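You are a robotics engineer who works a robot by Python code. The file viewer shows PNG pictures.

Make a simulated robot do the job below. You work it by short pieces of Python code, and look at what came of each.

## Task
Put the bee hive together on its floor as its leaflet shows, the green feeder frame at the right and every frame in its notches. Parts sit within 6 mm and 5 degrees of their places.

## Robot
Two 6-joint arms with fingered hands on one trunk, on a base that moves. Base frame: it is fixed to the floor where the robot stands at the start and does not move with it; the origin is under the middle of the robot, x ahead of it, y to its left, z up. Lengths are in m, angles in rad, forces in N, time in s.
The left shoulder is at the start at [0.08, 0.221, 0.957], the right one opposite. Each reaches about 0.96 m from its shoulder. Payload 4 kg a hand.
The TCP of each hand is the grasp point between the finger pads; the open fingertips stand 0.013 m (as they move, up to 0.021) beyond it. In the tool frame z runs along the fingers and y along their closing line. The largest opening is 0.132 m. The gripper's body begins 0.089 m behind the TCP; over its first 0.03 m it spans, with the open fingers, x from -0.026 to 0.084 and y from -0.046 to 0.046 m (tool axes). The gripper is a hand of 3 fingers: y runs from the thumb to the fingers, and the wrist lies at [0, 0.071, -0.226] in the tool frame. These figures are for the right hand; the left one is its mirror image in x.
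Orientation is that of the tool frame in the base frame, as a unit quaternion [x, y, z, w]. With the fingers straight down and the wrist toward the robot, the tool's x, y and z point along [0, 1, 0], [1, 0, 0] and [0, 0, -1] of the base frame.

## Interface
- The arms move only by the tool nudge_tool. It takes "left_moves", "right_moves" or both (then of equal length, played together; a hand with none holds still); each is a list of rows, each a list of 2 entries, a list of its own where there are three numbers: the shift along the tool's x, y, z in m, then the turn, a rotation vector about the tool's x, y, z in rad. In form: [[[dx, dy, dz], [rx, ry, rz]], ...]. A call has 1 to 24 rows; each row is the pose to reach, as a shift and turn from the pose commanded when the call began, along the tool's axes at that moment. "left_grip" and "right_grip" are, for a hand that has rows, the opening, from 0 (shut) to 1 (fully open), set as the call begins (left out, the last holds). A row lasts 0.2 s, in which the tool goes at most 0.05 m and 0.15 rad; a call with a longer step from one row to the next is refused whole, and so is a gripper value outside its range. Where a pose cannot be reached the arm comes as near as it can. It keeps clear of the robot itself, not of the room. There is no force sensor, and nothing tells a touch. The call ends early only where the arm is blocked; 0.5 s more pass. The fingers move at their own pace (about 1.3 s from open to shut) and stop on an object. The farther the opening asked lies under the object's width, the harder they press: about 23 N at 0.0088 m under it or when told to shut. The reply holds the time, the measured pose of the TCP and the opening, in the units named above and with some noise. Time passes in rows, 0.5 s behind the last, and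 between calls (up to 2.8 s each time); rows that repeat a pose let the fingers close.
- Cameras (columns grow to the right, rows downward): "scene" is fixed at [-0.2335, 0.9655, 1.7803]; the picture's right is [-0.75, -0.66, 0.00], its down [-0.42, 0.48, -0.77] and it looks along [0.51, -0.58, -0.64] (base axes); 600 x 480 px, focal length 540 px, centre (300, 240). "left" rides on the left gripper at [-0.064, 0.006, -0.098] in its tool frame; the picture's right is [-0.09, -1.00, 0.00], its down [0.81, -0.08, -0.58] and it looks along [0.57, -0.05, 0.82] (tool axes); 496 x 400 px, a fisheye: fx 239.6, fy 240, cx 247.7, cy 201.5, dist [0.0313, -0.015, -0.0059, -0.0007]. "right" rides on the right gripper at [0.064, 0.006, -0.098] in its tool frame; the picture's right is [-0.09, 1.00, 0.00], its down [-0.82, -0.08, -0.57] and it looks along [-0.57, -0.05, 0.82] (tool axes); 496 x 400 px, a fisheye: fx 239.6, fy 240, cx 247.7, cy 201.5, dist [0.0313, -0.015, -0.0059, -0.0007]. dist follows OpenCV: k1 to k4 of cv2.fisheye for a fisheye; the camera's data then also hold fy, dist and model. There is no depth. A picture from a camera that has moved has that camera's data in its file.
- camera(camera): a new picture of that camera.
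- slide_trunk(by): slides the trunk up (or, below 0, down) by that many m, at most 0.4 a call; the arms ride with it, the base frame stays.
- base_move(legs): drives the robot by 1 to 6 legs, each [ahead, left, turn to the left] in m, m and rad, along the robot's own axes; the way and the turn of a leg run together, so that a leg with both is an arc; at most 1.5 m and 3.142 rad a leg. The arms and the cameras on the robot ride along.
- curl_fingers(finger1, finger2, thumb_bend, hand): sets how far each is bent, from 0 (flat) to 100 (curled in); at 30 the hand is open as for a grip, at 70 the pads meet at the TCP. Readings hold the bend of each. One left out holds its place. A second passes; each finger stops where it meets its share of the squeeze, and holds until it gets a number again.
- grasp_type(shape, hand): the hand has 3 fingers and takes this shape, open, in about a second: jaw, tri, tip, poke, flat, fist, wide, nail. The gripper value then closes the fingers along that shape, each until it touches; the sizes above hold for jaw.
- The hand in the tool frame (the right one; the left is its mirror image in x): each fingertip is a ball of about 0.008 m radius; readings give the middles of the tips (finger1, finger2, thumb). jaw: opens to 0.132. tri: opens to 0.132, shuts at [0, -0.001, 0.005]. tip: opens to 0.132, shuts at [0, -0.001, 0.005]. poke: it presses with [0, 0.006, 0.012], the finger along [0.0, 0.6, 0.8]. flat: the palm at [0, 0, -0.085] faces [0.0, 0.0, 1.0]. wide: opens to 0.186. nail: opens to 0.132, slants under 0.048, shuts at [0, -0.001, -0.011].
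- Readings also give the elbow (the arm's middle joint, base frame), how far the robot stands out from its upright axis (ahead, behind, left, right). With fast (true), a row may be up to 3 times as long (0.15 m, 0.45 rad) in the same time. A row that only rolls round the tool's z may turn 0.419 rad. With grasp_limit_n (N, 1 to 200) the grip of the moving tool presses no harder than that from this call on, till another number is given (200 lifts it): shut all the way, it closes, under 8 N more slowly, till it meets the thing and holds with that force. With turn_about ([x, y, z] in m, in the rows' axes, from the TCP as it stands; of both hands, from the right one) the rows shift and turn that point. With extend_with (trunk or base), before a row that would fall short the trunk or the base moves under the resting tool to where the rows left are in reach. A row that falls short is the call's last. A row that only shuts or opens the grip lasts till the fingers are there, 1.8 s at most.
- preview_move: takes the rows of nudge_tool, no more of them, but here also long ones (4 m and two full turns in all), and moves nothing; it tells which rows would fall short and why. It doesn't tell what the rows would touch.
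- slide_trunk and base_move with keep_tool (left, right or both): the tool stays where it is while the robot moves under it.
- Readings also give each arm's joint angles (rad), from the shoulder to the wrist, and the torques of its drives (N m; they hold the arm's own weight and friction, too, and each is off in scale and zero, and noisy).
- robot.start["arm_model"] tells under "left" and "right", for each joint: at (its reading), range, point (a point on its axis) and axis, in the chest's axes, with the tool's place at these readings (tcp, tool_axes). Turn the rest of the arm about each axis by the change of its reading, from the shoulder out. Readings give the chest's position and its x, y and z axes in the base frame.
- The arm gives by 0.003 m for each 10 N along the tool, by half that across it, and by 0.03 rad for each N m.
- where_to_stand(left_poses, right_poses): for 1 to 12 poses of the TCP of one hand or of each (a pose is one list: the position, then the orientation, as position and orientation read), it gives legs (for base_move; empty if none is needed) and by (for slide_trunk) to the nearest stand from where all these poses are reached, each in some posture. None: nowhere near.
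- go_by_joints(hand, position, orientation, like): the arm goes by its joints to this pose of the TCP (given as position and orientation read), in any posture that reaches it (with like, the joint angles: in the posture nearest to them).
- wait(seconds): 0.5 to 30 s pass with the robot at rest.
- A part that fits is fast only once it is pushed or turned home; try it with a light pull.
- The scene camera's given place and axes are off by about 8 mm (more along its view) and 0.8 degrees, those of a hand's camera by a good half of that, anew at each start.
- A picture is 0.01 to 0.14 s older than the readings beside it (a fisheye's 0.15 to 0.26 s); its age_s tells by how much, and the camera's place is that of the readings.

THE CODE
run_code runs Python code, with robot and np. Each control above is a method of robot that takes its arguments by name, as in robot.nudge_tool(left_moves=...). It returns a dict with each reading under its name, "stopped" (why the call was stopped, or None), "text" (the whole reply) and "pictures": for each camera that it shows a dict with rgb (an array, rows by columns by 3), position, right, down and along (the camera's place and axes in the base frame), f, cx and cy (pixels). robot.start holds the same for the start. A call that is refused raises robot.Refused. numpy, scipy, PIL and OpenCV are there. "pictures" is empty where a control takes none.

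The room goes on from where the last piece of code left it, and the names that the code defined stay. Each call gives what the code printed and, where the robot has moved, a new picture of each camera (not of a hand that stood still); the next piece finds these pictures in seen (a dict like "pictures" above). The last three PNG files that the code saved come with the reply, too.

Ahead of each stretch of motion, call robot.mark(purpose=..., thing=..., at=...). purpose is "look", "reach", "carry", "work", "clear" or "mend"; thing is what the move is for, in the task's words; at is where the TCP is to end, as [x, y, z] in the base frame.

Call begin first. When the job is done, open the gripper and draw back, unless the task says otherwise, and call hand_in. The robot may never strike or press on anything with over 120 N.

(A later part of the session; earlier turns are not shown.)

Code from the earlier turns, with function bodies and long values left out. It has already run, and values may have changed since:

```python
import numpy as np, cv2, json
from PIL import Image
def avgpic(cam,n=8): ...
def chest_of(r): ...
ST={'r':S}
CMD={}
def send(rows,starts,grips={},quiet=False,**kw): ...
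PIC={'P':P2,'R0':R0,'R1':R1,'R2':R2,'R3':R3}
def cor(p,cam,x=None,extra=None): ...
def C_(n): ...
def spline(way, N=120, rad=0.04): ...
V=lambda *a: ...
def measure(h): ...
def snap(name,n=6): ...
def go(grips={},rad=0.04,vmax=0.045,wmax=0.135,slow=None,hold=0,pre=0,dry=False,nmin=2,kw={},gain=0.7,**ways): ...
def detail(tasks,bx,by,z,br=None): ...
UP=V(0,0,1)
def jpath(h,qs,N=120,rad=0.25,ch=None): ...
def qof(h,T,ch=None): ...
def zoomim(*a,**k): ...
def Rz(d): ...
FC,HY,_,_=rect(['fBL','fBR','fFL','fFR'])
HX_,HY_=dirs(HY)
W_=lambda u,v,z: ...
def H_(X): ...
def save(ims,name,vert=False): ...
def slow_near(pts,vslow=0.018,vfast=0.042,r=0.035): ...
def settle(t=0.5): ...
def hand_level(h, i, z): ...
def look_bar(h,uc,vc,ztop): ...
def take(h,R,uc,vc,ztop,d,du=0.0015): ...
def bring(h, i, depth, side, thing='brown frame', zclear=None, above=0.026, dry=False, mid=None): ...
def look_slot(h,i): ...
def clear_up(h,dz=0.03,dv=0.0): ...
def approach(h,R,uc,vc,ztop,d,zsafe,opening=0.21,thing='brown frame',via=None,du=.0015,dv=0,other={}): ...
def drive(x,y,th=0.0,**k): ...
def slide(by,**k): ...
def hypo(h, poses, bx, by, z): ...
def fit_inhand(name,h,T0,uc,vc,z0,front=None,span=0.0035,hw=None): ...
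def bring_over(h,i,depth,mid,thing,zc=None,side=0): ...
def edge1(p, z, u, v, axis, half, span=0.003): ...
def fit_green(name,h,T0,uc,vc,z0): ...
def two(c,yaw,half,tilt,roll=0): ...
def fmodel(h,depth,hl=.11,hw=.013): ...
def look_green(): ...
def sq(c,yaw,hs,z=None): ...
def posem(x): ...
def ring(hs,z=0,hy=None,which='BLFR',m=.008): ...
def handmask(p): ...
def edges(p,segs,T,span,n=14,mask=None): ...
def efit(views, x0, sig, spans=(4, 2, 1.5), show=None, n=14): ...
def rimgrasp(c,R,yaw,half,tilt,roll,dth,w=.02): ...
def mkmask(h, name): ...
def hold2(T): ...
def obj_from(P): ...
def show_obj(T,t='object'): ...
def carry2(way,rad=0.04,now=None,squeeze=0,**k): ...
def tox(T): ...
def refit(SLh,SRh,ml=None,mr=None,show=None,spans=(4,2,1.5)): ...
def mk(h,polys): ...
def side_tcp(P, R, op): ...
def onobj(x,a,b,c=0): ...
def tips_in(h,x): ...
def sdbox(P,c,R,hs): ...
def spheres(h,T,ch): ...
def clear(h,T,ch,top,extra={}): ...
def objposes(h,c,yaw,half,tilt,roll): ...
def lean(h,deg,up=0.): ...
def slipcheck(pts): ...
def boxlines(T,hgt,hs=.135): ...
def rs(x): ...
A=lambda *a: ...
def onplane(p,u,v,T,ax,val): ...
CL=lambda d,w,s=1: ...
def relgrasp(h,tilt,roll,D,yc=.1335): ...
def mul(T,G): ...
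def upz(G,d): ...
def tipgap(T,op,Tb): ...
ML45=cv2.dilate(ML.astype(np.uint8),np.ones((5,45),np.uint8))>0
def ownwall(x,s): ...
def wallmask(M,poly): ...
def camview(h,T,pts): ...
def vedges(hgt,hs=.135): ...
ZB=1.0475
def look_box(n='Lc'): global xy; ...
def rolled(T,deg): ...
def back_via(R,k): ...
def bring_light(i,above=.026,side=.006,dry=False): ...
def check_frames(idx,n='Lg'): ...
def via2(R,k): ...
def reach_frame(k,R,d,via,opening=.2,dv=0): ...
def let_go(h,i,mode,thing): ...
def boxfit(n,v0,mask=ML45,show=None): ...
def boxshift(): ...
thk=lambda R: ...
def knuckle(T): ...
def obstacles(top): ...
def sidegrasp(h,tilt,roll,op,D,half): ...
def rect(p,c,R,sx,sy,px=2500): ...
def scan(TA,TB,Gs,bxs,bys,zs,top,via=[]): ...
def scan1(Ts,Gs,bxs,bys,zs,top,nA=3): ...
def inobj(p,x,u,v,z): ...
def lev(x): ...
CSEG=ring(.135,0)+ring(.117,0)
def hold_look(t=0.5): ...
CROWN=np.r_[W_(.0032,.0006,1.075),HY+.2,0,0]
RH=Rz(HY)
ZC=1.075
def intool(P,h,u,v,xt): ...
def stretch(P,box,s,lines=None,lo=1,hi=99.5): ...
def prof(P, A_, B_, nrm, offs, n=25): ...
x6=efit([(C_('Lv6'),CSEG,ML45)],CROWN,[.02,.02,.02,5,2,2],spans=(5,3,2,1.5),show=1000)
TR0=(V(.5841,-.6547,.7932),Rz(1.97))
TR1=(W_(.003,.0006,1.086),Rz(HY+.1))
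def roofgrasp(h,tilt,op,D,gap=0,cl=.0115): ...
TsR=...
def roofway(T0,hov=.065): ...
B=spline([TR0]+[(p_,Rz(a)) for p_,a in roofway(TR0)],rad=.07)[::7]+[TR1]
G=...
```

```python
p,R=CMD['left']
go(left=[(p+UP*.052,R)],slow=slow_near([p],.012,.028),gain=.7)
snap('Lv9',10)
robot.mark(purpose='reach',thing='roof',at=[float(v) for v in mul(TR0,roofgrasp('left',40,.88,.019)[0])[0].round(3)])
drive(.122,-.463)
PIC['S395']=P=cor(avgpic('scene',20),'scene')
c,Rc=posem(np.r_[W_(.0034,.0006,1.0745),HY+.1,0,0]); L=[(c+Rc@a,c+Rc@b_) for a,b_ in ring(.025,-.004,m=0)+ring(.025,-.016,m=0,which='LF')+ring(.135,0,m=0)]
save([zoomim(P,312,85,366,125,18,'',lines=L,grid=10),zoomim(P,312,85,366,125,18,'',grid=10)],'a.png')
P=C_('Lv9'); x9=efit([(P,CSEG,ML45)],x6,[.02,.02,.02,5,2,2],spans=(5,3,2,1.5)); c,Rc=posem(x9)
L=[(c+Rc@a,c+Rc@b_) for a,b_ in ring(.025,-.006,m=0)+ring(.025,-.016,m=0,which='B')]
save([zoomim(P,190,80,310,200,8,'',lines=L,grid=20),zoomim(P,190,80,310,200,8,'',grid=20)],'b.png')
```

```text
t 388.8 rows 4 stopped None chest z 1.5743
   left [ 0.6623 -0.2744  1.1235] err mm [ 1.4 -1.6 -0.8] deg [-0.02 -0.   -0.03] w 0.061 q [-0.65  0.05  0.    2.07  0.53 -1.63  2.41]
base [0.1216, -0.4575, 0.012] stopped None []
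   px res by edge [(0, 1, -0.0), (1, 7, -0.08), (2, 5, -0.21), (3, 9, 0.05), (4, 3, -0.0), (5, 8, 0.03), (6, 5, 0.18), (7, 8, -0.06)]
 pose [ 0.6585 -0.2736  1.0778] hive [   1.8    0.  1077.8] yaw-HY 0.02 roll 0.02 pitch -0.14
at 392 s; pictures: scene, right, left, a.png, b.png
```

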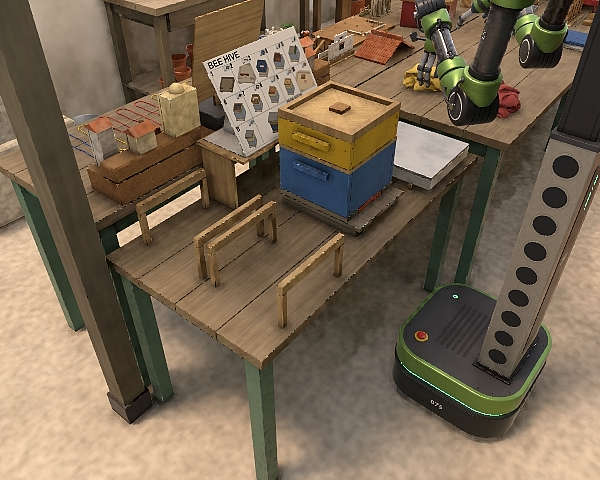

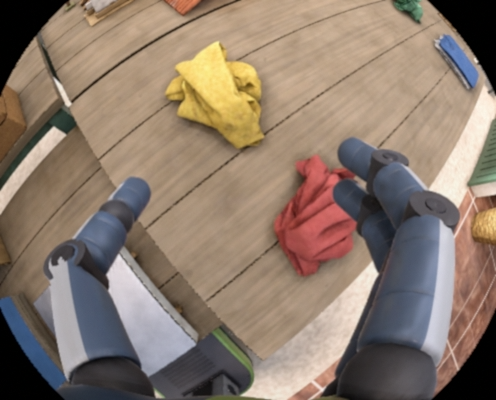

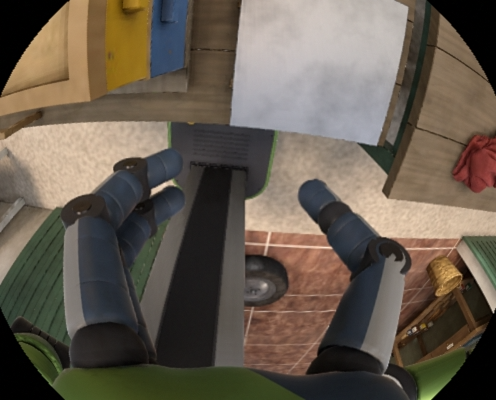

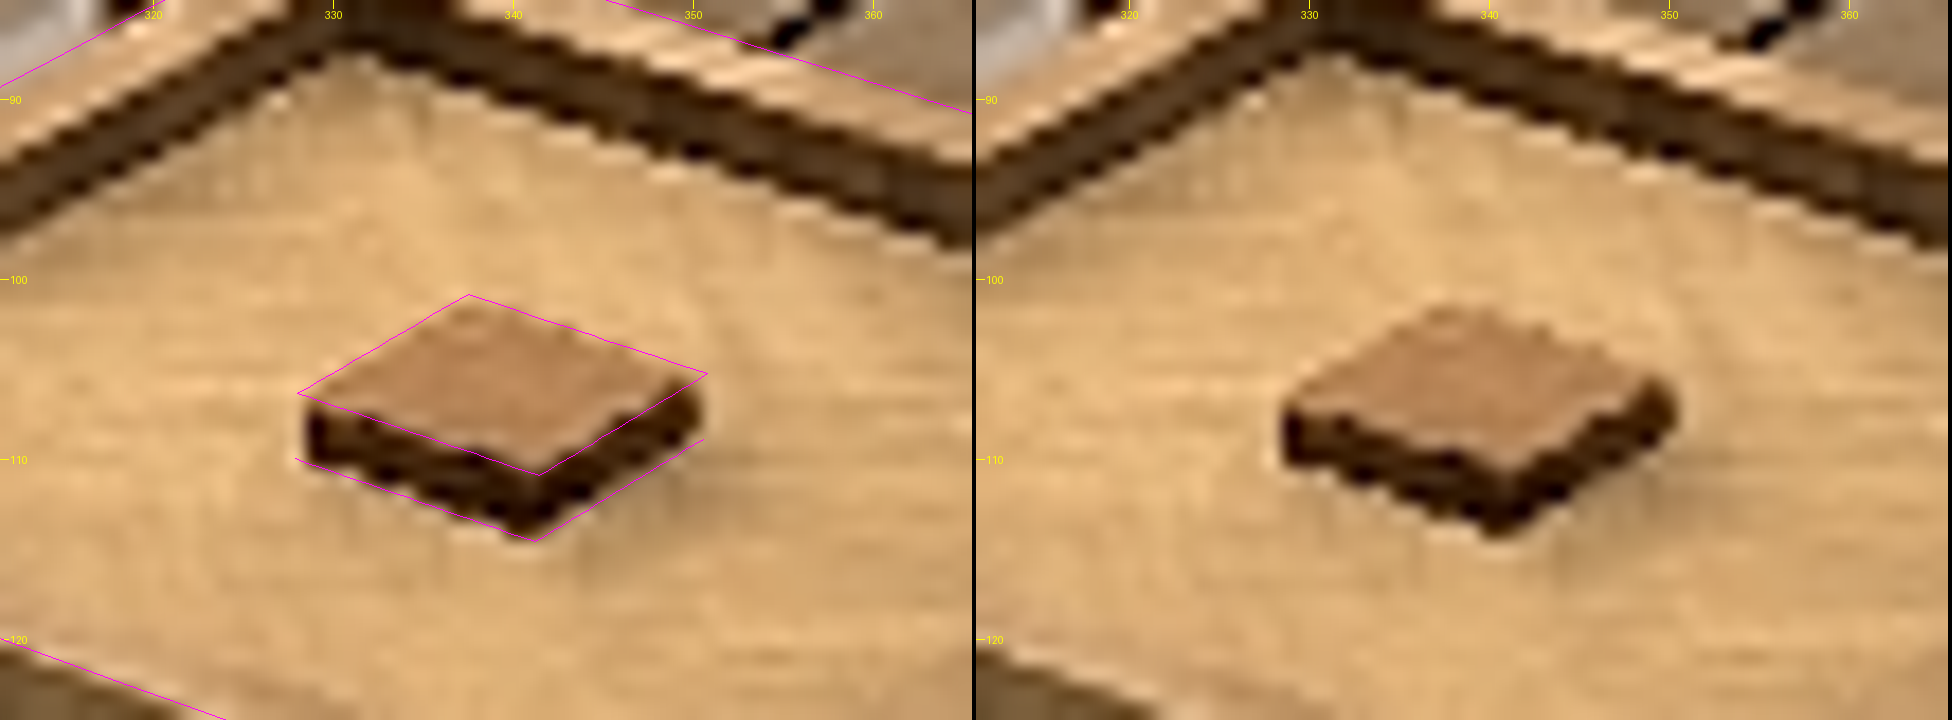

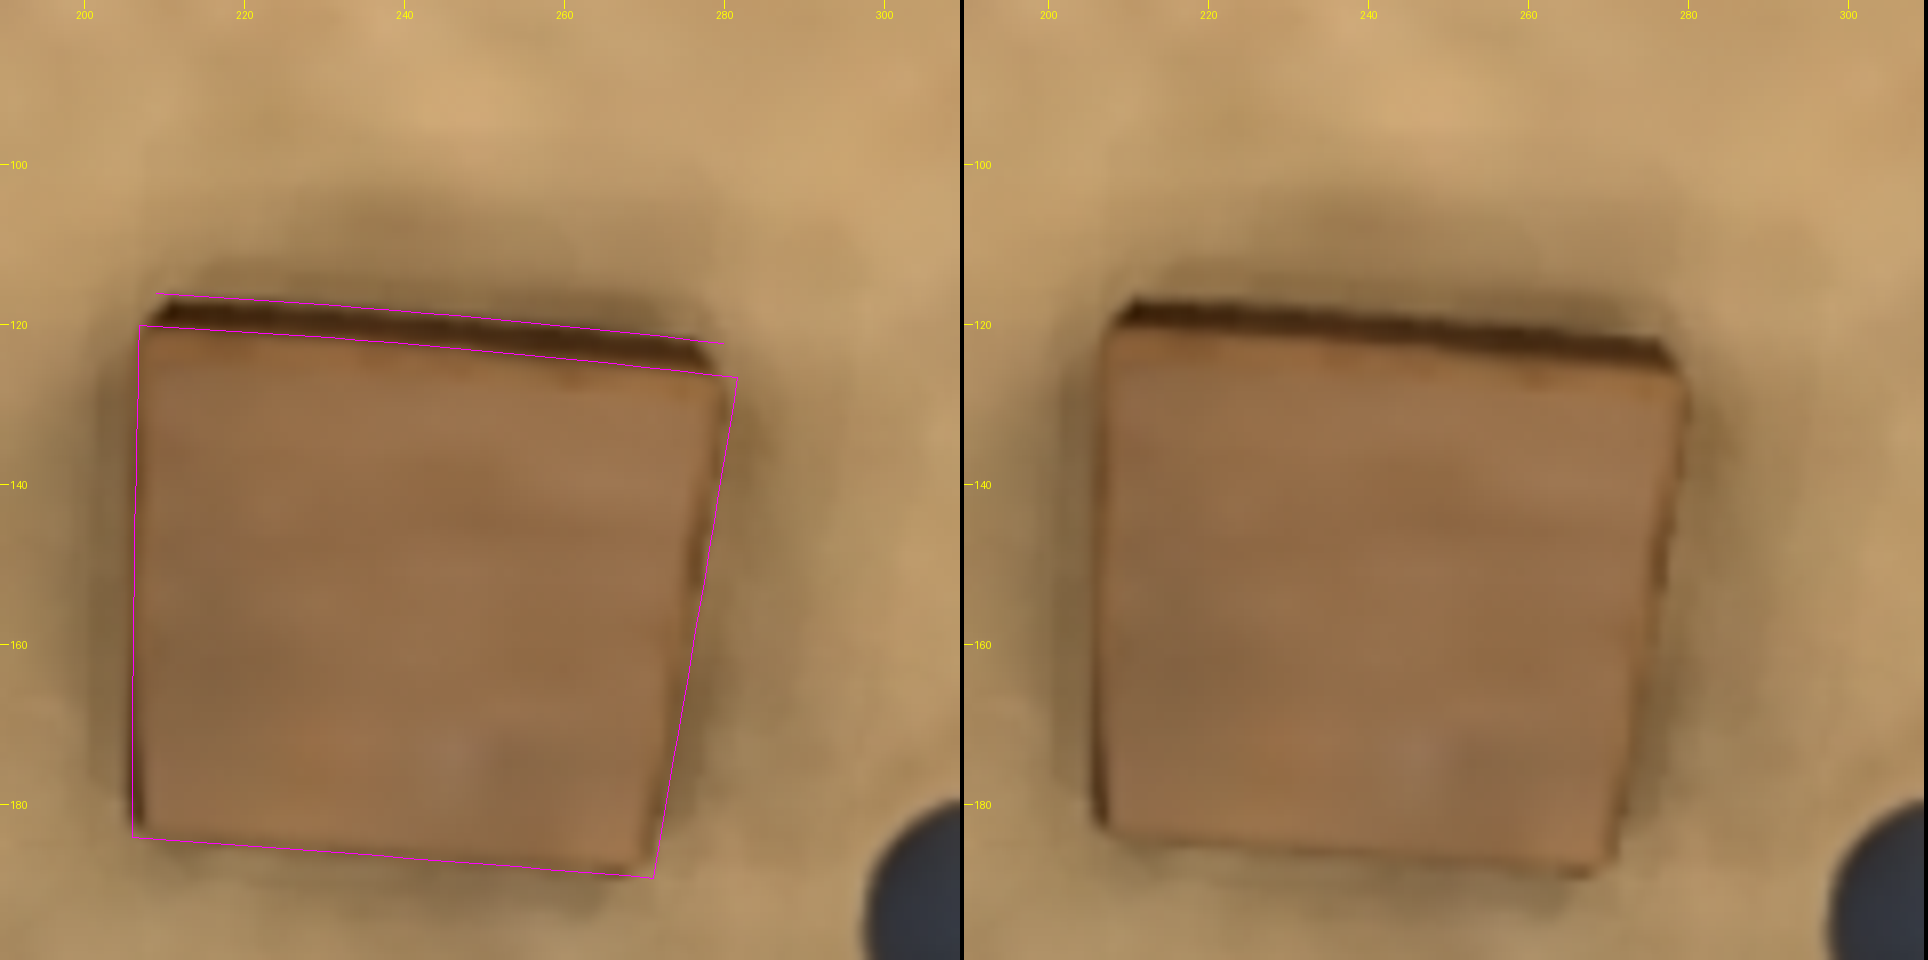

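```python
snap('Lr0',10); P=C_('Lr0')
xa=efit([(P,ring(.153,0,which='LFR'))],tox(TR0),[.02,.02,.02,5,.3,.3],spans=(5,3,2,1.5))
xb=efit([(P,ring(.135,0,which='FR')+ring(.117,0,which='FR'))],CROWN,[.02,.02,.002,5,.3,.3],spans=(5,3,2,1.5))
L=[]
for (u,v,z) in ((.0033,.0006,1.0745),(.004,.001,ZB),(.0025,0,.945)):
    L+=[(W_(u,v,z)+RH@a,W_(u,v,z)+RH@b_) for a,b_ in ring(.135,0,m=0,which='FR')]
save([zoomim(P,0,0,260,150,7,'',lines=L,grid=20)],'a.png')
OPR=.88; GR={'left':roofgrasp('left',40,OPR,.019,.004)[0],'right':roofgrasp('right',27,OPR,.019,.004)[0]}
ch=chest_of(ST['r'])
PRE={h:(mul(TR0,GR[h])[0]+UP*.05,mul(TR0,GR[h])[1]) for h in GR}
paths={h:jpath(h,[np.array(ST['r'][h+'_joint angles']),qof(h,(PRE[h][0]+UP*.055-HY_*(.012 if h=='left' else .03),PRE[h][1])),qof(h,PRE[h])]) for h in GR}
rows=go(**paths,dry=True)
for i in range(len(rows['left'])):
    th=[rows[h][i][0]+rows[h][i][1]@V(0,-.067,.004) for h in GR]
    print(i,rows['left'][i][0].round(3),rows['right'][i][0].round(3),'thumbs',round(np.linalg.norm(th[0]-th[1]),3),clear('left',rows['left'][i],ch,ZC))
for h in GR: print(h,clear(h,mul(TR0,GR[h]),ch,ZC),scan1(B,{h:GR[h]},[ch[0][0]],[ch[0][1]],[ch[0][2]],ZC,nA=len(B)-1)[0])
```

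```text
px res by edge [(0, 10, 0.0), (1, 14, -0.03), (2, 14, -0.0)]
 pose [ 0.5865 -0.6523  0.7905] hive [ -82.7 -376.   790.5] yaw-HY 0.08 roll 0.01 pitch 0.00
   px res by edge [(0, 6, 0.11), (1, 3, 0.01), (2, 5, -0.17), (3, 3, -0.0)]
 pose [ 0.6604 -0.2725  1.0743] hive [   3.8    1.1 1074.3] yaw-HY 0.19 roll 0.01 pitch -0.02
 check left min margin 0.43 at 0/12 lowest elbow [ 0.2024 -0.2384  1.199 ]
 check right min margin 0.26 at 8/12 lowest elbow [ 0.2466 -0.7116  1.2022]
rows 12 every row is in reach
0 [ 0.501 -0.536  1.116] [ 0.613 -1.018  1.144] thumbs 0.39 {'hive': 0.154, 'cleat': 0.203, 'leaflet': 0.361, 'shelf': 0.365, 'm': 0.43, 'q4': 2.04}
1 [ 0.506 -0.553  1.101] [ 0.617 -1.005  1.123] thumbs 0.361 {'hive': 0.148, 'cleat': 0.199, 'leaflet': 0.356, 'shelf': 0.359, 'm': 0.51, 'q4': 1.99}
2 [ 0.513 -0.576  1.079] [ 0.621 -0.986  1.092] thumbs 0.32 {'hive': 0.141, 'cleat': 0.188, 'leaflet': 0.35, 'shelf': 0.35, 'm': 0.64, 'q4': 1.92}
3 [ 0.52  -0.598  1.056] [ 0.622 -0.962  1.058] thumbs 0.275 {'hive': 0.127, 'cleat': 0.176, 'leaflet': 0.344, 'shelf': 0.342, 'm': 0.74, 'q4': 1.83}
4 [ 0.528 -0.614  1.032] [ 0.621 -0.935  1.025] thumbs 0.233 {'hive': 0.094, 'cleat': 0.162, 'leaflet': 0.335, 'shelf': 0.332, 'm': 0.82, 'q4': 1.74}
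5 [ 0.537 -0.622  1.007] [ 0.617 -0.906  0.994] thumbs 0.193 {'hive': 0.062, 'cleat': 0.134, 'leaflet': 0.324, 'shelf': 0.32, 'm': 0.91, 'q4': 1.65}
6 [ 0.547 -0.62   0.981] [ 0.611 -0.876  0.965] thumbs 0.157 {'hive': 0.036, 'cleat': 0.113, 'leaflet': 0.31, 'shelf': 0.306, 'm': 1.0, 'q4': 1.56}
7 [ 0.556 -0.608  0.951] [ 0.601 -0.844  0.938] thumbs 0.125 {'hive': 0.022, 'cleat': 0.1, 'leaflet': 0.296, 'shelf': 0.291, 'm': 1.08, 'q4': 1.47}
8 [ 0.563 -0.585  0.919] [ 0.59  -0.812  0.913] thumbs 0.103 {'hive': 0.027, 'cleat': 0.099, 'leaflet': 0.283, 'shelf': 0.278, 'm': 1.06, 'q4': 1.38}
9 [ 0.565 -0.563  0.883] [ 0.582 -0.783  0.886] thumbs 0.09 {'hive': 0.034, 'cleat': 0.092, 'leaflet': 0.275, 'shelf': 0.269, 'm': 1.07, 'q4': 1.26}
10 [ 0.565 -0.557  0.857] [ 0.58  -0.766  0.859] thumbs 0.08 {'hive': 0.034, 'cleat': 0.09, 'leaflet': 0.27, 'shelf': 0.263, 'm': 1.1, 'q4': 1.14}
11 [ 0.565 -0.552  0.843] [ 0.578 -0.757  0.843] thumbs 0.075 {'hive': 0.034, 'cleat': 0.09, 'leaflet': 0.268, 'shelf': 0.261, 'm': 1.03, 'q4': 1.07}
left {'hive': 0.034, 'cleat': 0.115, 'leaflet': 0.27, 'shelf': 0.261, 'm': 0.65, 'q4': 0.68} (0.14, 0.124, -0.457, 1.58, ('left', 0, {'hive': 0.034, 'cleat': 0.115, 'leaflet': 0.27, 'shelf': 0.261, 'm': 0.66, 'q4': 0.69}))
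right {'hive': 0.33, 'cleat': 0.338, 'leaflet': 0.388, 'shelf': 0.386, 'm': 0.13, 'q4': 0.71} (0.1, 0.124, -0.457, 1.58, ('right', 7, {'hive': 0.332, 'cleat': 0.334, 'leaflet': 0.411, 'shelf': 0.423, 'm': 0.1, 'q4': 1.8}))
at 392 s; pictures: scene, a.png
```

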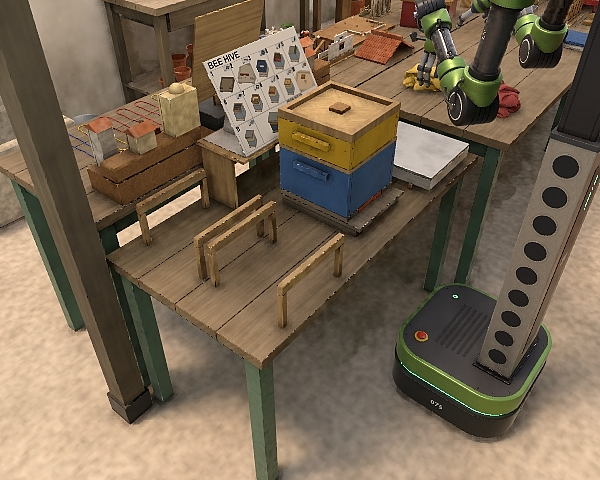

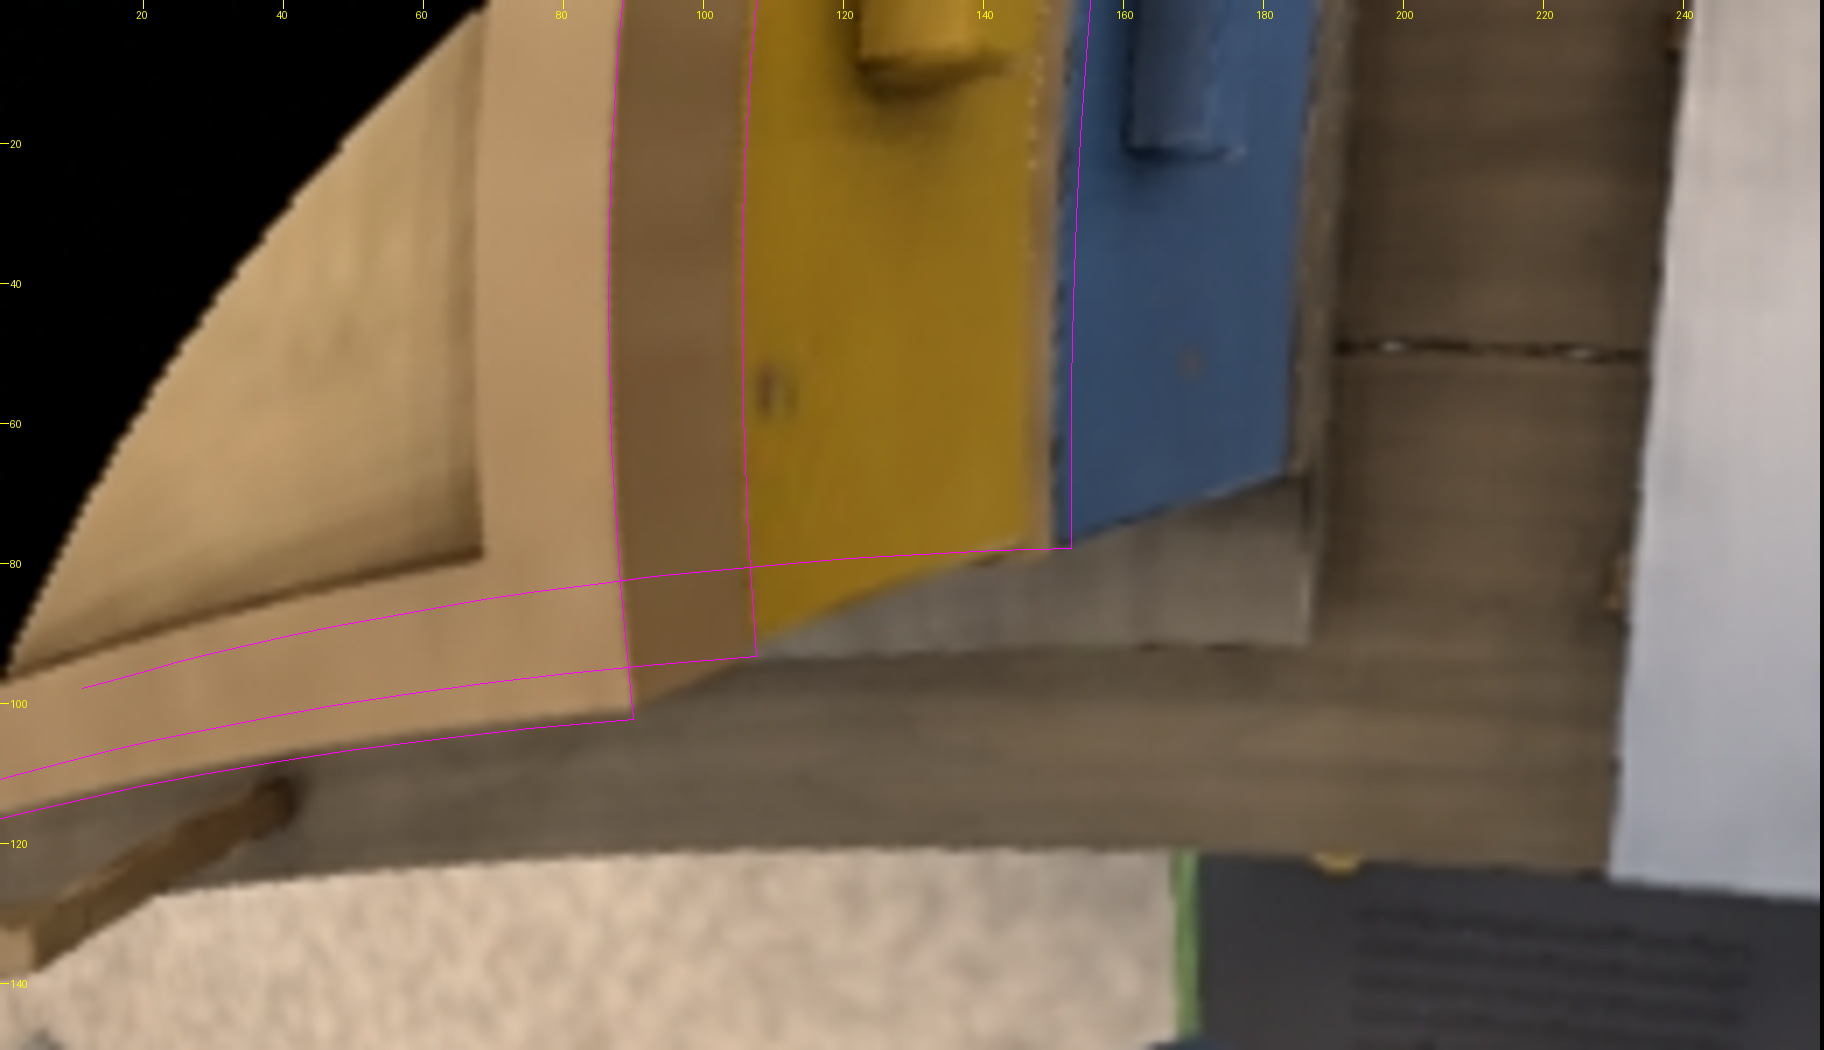

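```python
wl=[(PRE['left'][0]+UP*.11-HY_*.012-HX_*.02,PRE['left'][1]),PRE['left']]
rows=go(left=wl,right=paths['right'],rad=.05,dry=True)
cl=[clear('left',T,ch,ZC)['hive'] for T in rows['left']]; print(cl)
assert min(cl)>.025
robot.mark(purpose='reach',thing='roof',at=[float(v) for v in PRE['left'][0].round(3)])
go(left=wl,right=paths['right'],rad=.05,grips={'left':OPR,'right':OPR},kw={'grasp_limit_n':200})
settle(); snap('Lr1',8); snap('Rr1',8)
RSEG=ring(.153,0)
print(ST['r']['left_fingertips'],ST['r']['right_fingertips'])
xl=efit([(C_('Lr1'),RSEG)],tox(TR0),[.02,.02,.02,5,1,1],spans=(6,3,2,1.5),show=950); im=np.array(Image.open('a.png'))
xr=efit([(C_('Rr1'),RSEG)],tox(TR0),[.02,.02,.02,5,1,1],spans=(6,3,2,1.5),show=950); save([im,np.array(Image.open('a.png'))],'a.png')
print(tips_in('left',xl),tips_in('right',xr))
```

```text
check left min margin 0.45 at 0/11 lowest elbow [ 0.2032 -0.2389  1.199 ]
 check right min margin 0.26 at 7/11 lowest elbow [ 0.2457 -0.7127  1.2022]
rows 11 every row is in reach
[0.147, 0.133, 0.116, 0.101, 0.09, 0.079, 0.063, 0.052, 0.045, 0.038, 0.034]
t 395.2 rows 11 stopped None chest z 1.5744
   left [ 0.5674 -0.5537  0.8441] err mm [ 2.4 -1.9  1.3] deg [0.11 0.1  0.15] w 0.1171 q [-0.69 -0.03  0.    1.07  1.69 -0.42  0.45]
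   right [ 0.5778 -0.7569  0.8432] err mm [-0.   0.5 -0.1] deg [ 0.05 -0.11 -0.1 ] w 0.1159 q [ 0.64  0.06  0.    1.08 -2.2   1.61 -2.68]
[[-0.0124, 0.066, 0.0062], [0.0121, 0.0659, 0.0058], [0.0003, -0.0674, 0.0045]] [[0.012, 0.0661, 0.0049], [-0.0125, 0.0659, 0.0061], [-0.0002, -0.0678, 0.0045]]
   px res by edge [(0, 14, -0.0), (1, 14, 0.0), (2, 8, -0.05), (3, 13, -0.01)]
 pose [ 0.5847 -0.6541  0.7924] hive [ -84.6 -377.8  792.4] yaw-HY -0.02 roll -0.11 pitch -0.07
   px res by edge [(0, 7, -0.0), (1, 10, -0.01), (2, 10, 0.06), (3, 13, -0.02)]
 pose [ 0.5838 -0.6531  0.7931] hive [ -85.5 -376.8  793.1] yaw-HY 0.48 roll 0.16 pitch 0.19
[[11.5, 162.2, 40.7], [-7.6, 162.2, 25.3], [-23.6, 34.8, 63.0]] [[9.4, -166.3, 37.2], [-11.9, -165.6, 25.0], [-15.7, -36.4, 61.2]]
at 396 s; pictures: scene, right, left, a.png
```

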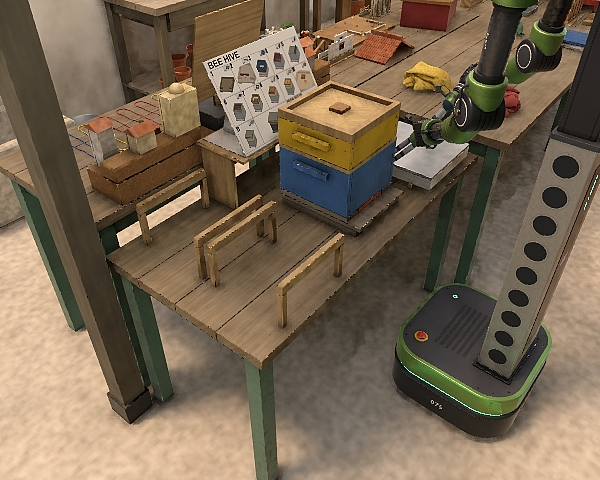

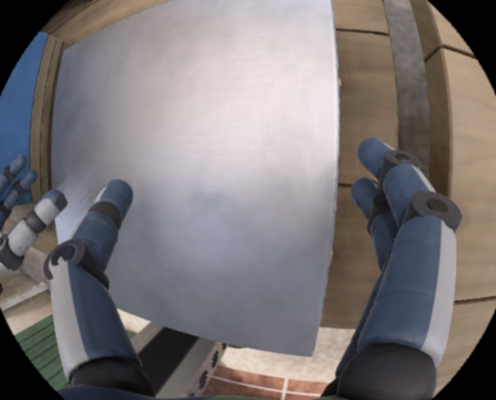

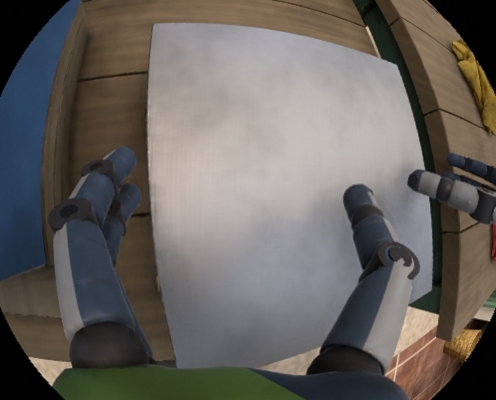

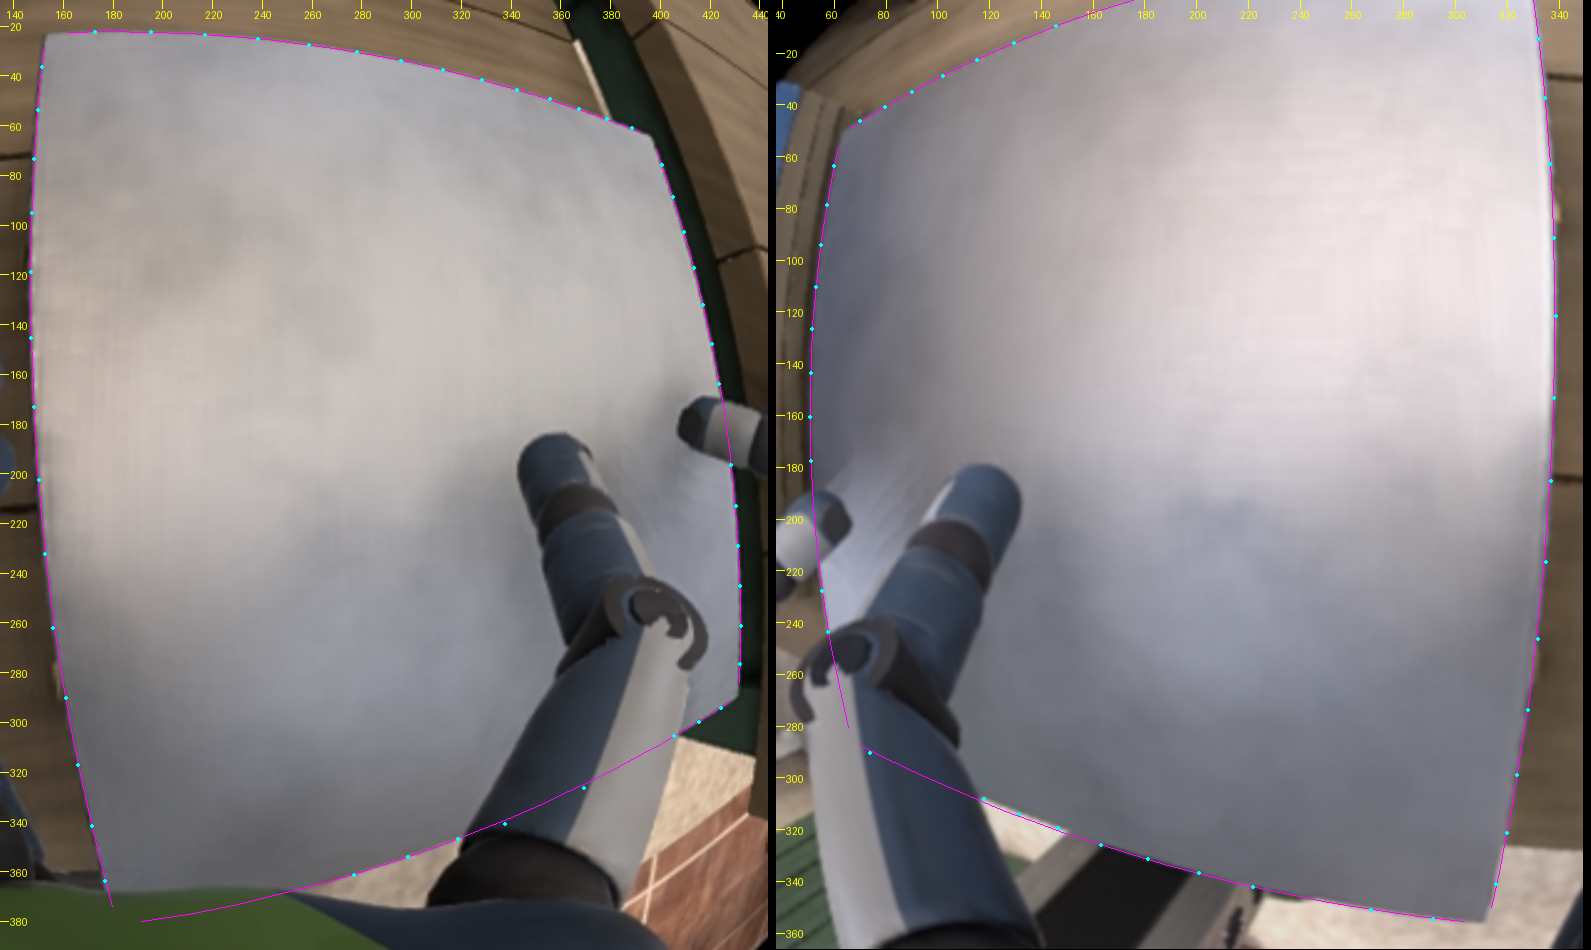

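```python
xl[3]=xr[3]=2.1
TG={'left':mul(lev(xl),GR['left']),'right':mul(lev(xr),GR['right'])}
robot.mark(purpose='reach',thing='roof',at=[float(v) for v in TG['left'][0].round(3)])
go(**{h:[(TG[h][0]+UP*.028,TG[h][1]),TG[h]] for h in TG},vmax=0.014,rad=.012)
settle()
snap('Lr2'); snap('Rr2')
xl=efit([(C_('Lr2'),RSEG)],xl,[.02,.02,.02,5,1,1],spans=(6,3,2,1.5),show=950); im=np.array(Image.open('a.png'))
xr=efit([(C_('Rr2'),RSEG)],xr,[.02,.02,.02,5,1,1],spans=(6,3,2,1.5),show=950); save([im,np.array(Image.open('a.png'))],'a.png')
print(tips_in('left',xl),tips_in('right',xr)); TQ0={h:np.array(ST['r'][h+'_joint torques']) for h in TG}; print(TQ0)
```

```text
t 397.3 rows 5 stopped None chest z 1.5744
   left [ 0.5643 -0.5511  0.7925] err mm [-1.1  0.1  0.5] deg [ 0.07 -0.01  0.08] w 0.1171 q [-0.68  0.11  0.    0.69  2.15 -0.5  -0.06]
   right [ 0.578  -0.7556  0.7943] err mm [0.2 0.3 1. ] deg [ 0.1  -0.07  0.17] w 0.1159 q [ 0.63  0.18  0.    0.73 -2.2   1.48 -2.86]
   px res by edge [(0, 7, 0.08), (1, 9, -0.02), (2, 7, 0.02), (3, 13, -0.01)]
 pose [ 0.5843 -0.6546  0.7937] hive [ -85.1 -378.3  793.7] yaw-HY 0.08 roll -0.19 pitch -0.16
   px res by edge [(0, 4, -0.11), (1, 11, -0.11), (2, 8, 0.05), (3, 11, 0.07)]
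 pose [ 0.5846 -0.6532  0.7945] hive [ -84.7 -376.9  794.5] yaw-HY 0.27 roll -0.01 pitch 0.15
[[9.2, 165.4, -12.0], [-9.9, 165.5, -27.4], [-26.0, 38.1, 10.2]] [[10.1, -164.9, -13.7], [-11.2, -164.4, -25.9], [-16.3, -35.3, 10.8]]
{'left': array([-3.21, 14.18, -0.27,  5.54,  0.51, -0.71, -0.42]), 'right': array([-0.89, 10.38,  0.06,  4.91,  0.26,  0.72,  0.05])}
at 398 s; pictures: scene, right, left, a.png
```

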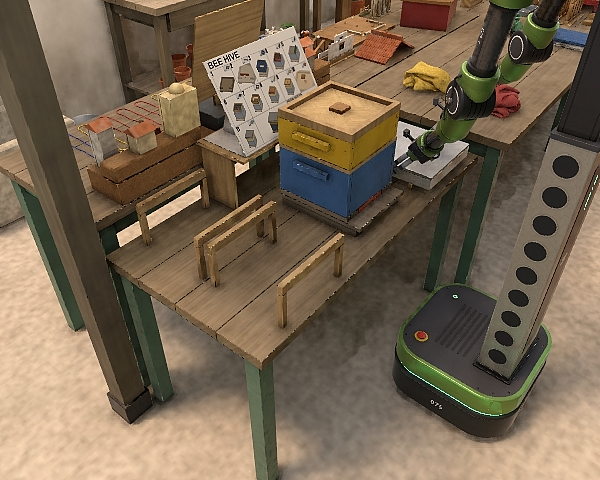

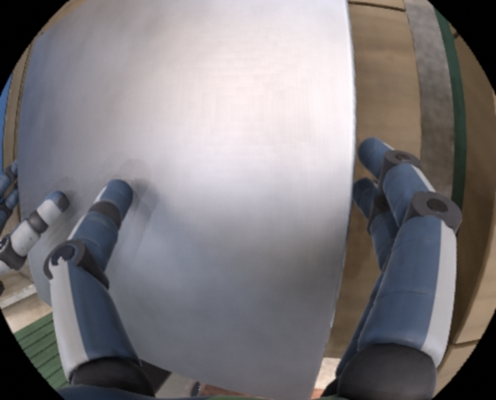

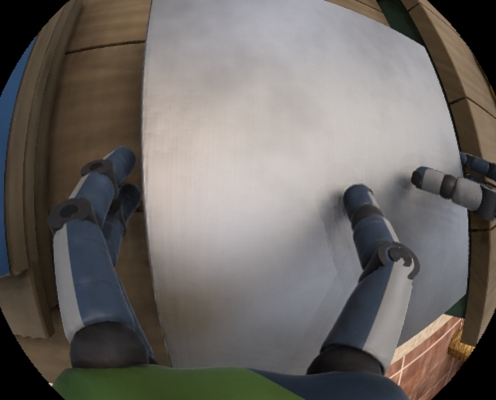

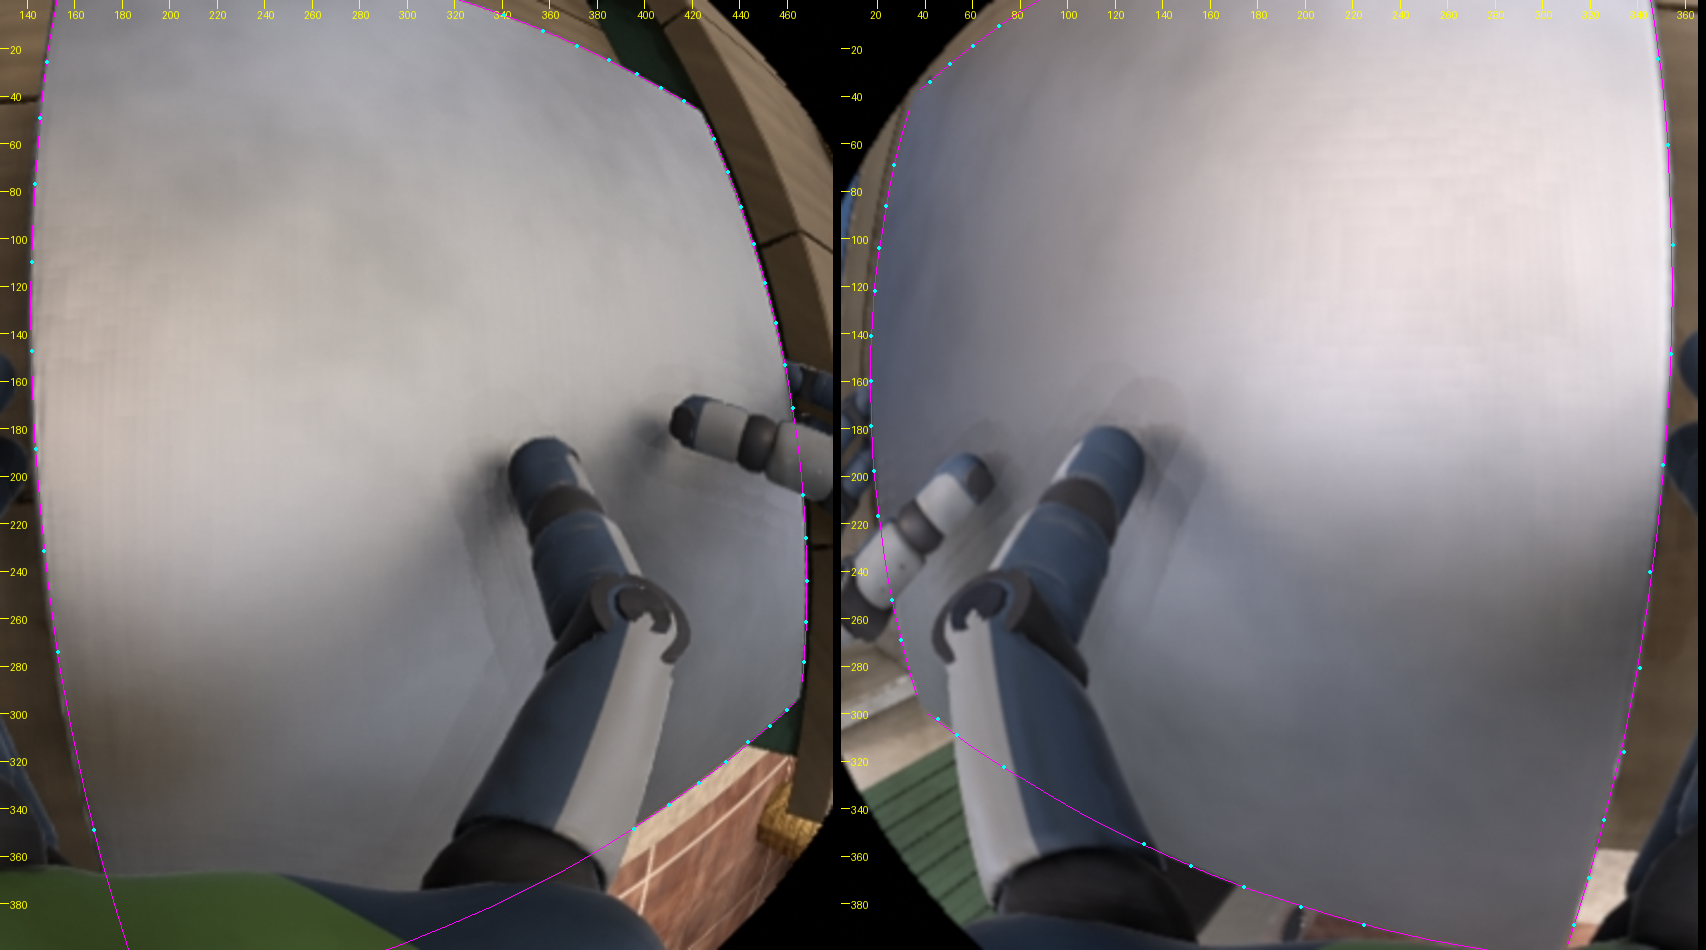

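```python
robot.mark(purpose='reach',thing='roof',at=[float(v) for v in (CMD['left'][0]-HY_*.015).round(3)])
gaps={'left':.0044,'right':.0036}; SQ=.0105
prof_=[.6,1]; rowsS={}
for h,s in (('left',-1),('right',1)):
    d=[gaps[h]*.6,gaps[h]+.0012]+[gaps[h]+.0012+(SQ-.0012)*k/7 for k in range(1,8)]
    rowsS[h]=[(CMD[h][0]+HY_*s*v+UP*.0005*min(1,(i+1)/2),CMD[h][1]) for i,v in enumerate(d)]
r=send(rowsS,{h:CMD[h] for h in rowsS},{},True)
for h in rowsS:
    CMD[h]=rowsS[h][-1]; e=measure(h); print(h,'err',((e[0]-CMD[h][0])*1000).round(1),r[h+'_width'],r[h+'_fingertips'],(np.array(r[h+'_joint torques'])-TQ0[h]).round(2))
snap('Lx'); snap('Rx')
xl=efit([(C_('Lx'),RSEG)],xl,[.02,.02,.02,5,1,1],spans=(6,3,2,1.5))
xr=efit([(C_('Rx'),RSEG)],xr,[.02,.02,.02,5,1,1],spans=(6,3,2,1.5))
print(tips_in('left',xl),tips_in('right',xr),r['stopped'],r['time'])
```

```text
left err [-2.3  3.1 -0.8] 0.1176 [[-0.0119, 0.0697, 0.004], [0.0115, 0.0703, 0.0042], [0.0003, -0.0674, 0.0045]] [-5.18  7.05  0.33  2.93 -0.17 -1.38  0.12]
right err [ 1.4 -3.3 -0.9] 0.1158 [[0.012, 0.0702, 0.003], [-0.0122, 0.0694, 0.003], [-0.0002, -0.0678, 0.0045]] [-2.46 -3.03 -0.25 -1.4   0.86  2.   -0.44]
   px res by edge [(0, 6, 0.04), (1, 9, -0.06), (2, 6, -0.04), (3, 13, -0.01)]
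 pose [ 0.5836 -0.6543  0.7936] hive [ -85.7 -377.9  793.6] yaw-HY 0.09 roll -0.12 pitch -0.17
   px res by edge [(0, 4, -0.02), (1, 13, -0.03), (2, 6, 0.01), (3, 10, 0.0)]
 pose [ 0.5852 -0.653   0.7935] hive [ -84.1 -376.7  793.5] yaw-HY 0.45 roll -0.18 pitch 0.16
[[6.4, 157.8, -11.3], [-11.4, 158.4, -26.6], [-27.1, 25.9, 9.3]] [[9.5, -158.9, -12.7], [-12.1, -157.9, -23.6], [-15.3, -24.7, 11.0]] None 400.2
at 400 s; pictures: scene, right, left
```

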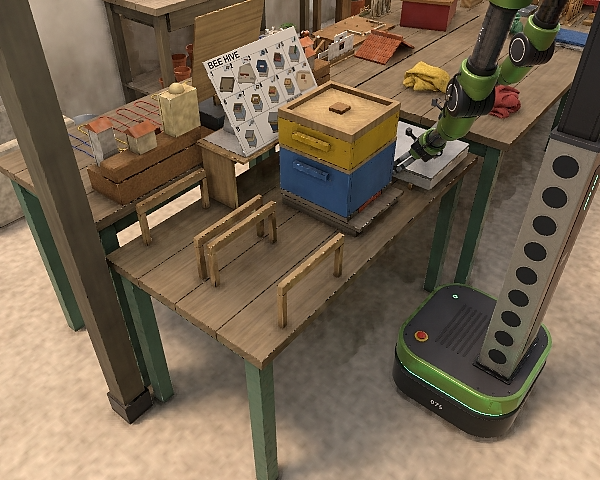

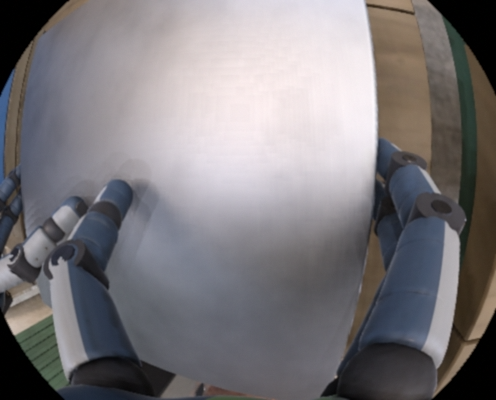

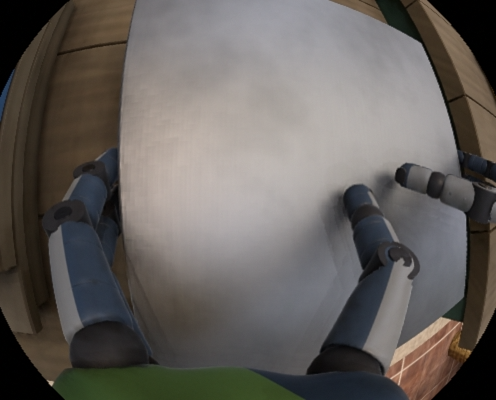

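```python
robot.mark(purpose='carry',thing='roof',at=[float(v) for v in mul(TR1,GR['left'])[0].round(3)])
go(**{h:[(CMD[h][0]+UP*.022,CMD[h][1])] for h in GR},pre=7,vmax=.006,gain=0)
r=ST['r']; print({h:(np.array(r[h+'_joint torques'])-TQ0[h]).round(2) for h in TG},r['left_fingertips'],r['right_fingertips'])
snap('Lx'); snap('Rx'); x0=(xl+xr)/2+np.r_[0,0,.02,0,0,0]
xl=efit([(C_('Lx'),RSEG)],x0,[.02,.02,.02,5,5,5],spans=(10,6,3,2,1.5),show=950); im=np.array(Image.open('a.png'))
xr=efit([(C_('Rx'),RSEG)],x0,[.02,.02,.02,5,5,5],spans=(10,6,3,2,1.5),show=950); save([im,np.array(Image.open('a.png'))],'a.png')
print(tips_in('left',xl),tips_in('right',xr))
```

```text
t 403.3 rows 12 stopped None chest z 1.5758
   left [ 0.5621 -0.5592  0.8099] err mm [-2.9  6.9 -5. ] deg [0.   0.44 0.54] w 0.1156 q [-0.72  0.05  0.    0.85  2.02 -0.43  0.11]
   right [ 0.5799 -0.7469  0.8153] err mm [ 2.3 -5.4 -1.3] deg [-0.44 -0.04 -0.4 ] w 0.1159 q [ 0.61  0.1   0.    0.93 -2.19  1.52 -2.75]
{'left': array([-7.82, 14.4 ,  0.26,  9.41, -0.12, -2.45, -0.35]), 'right': array([-4.77, -7.49, -0.53, -1.89,  1.73,  3.61, -0.48])} [[-0.0122, 0.0659, 0.0052], [0.0123, 0.066, 0.0052], [0.0003, -0.0674, 0.0045]] [[0.0126, 0.066, 0.0054], [-0.0117, 0.0665, 0.0047], [-0.0002, -0.0678, 0.0045]]
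   px res by edge [(0, 6, 0.1), (1, 9, -0.02), (2, 7, -0.01), (3, 13, -0.02)]
 pose [ 0.5837 -0.6539  0.8125] hive [ -85.6 -377.6  812.5] yaw-HY 0.70 roll -0.72 pitch 0.18
   px res by edge [(0, 3, 0.14), (1, 7, 0.01), (2, 6, 0.02), (3, 11, -0.04)]
 pose [ 0.5848 -0.6501  0.8194] hive [ -84.4 -373.8  819.4] yaw-HY 1.82 roll -1.44 pitch -1.89
[[7.5, 157.4, -11.3], [-11.4, 157.7, -27.0], [-27.1, 29.7, 9.1]] [[7.2, -159.2, -21.5], [-15.0, -158.9, -31.4], [-14.6, -29.5, 6.2]]
at 403 s; pictures: scene, right, left, a.png
```

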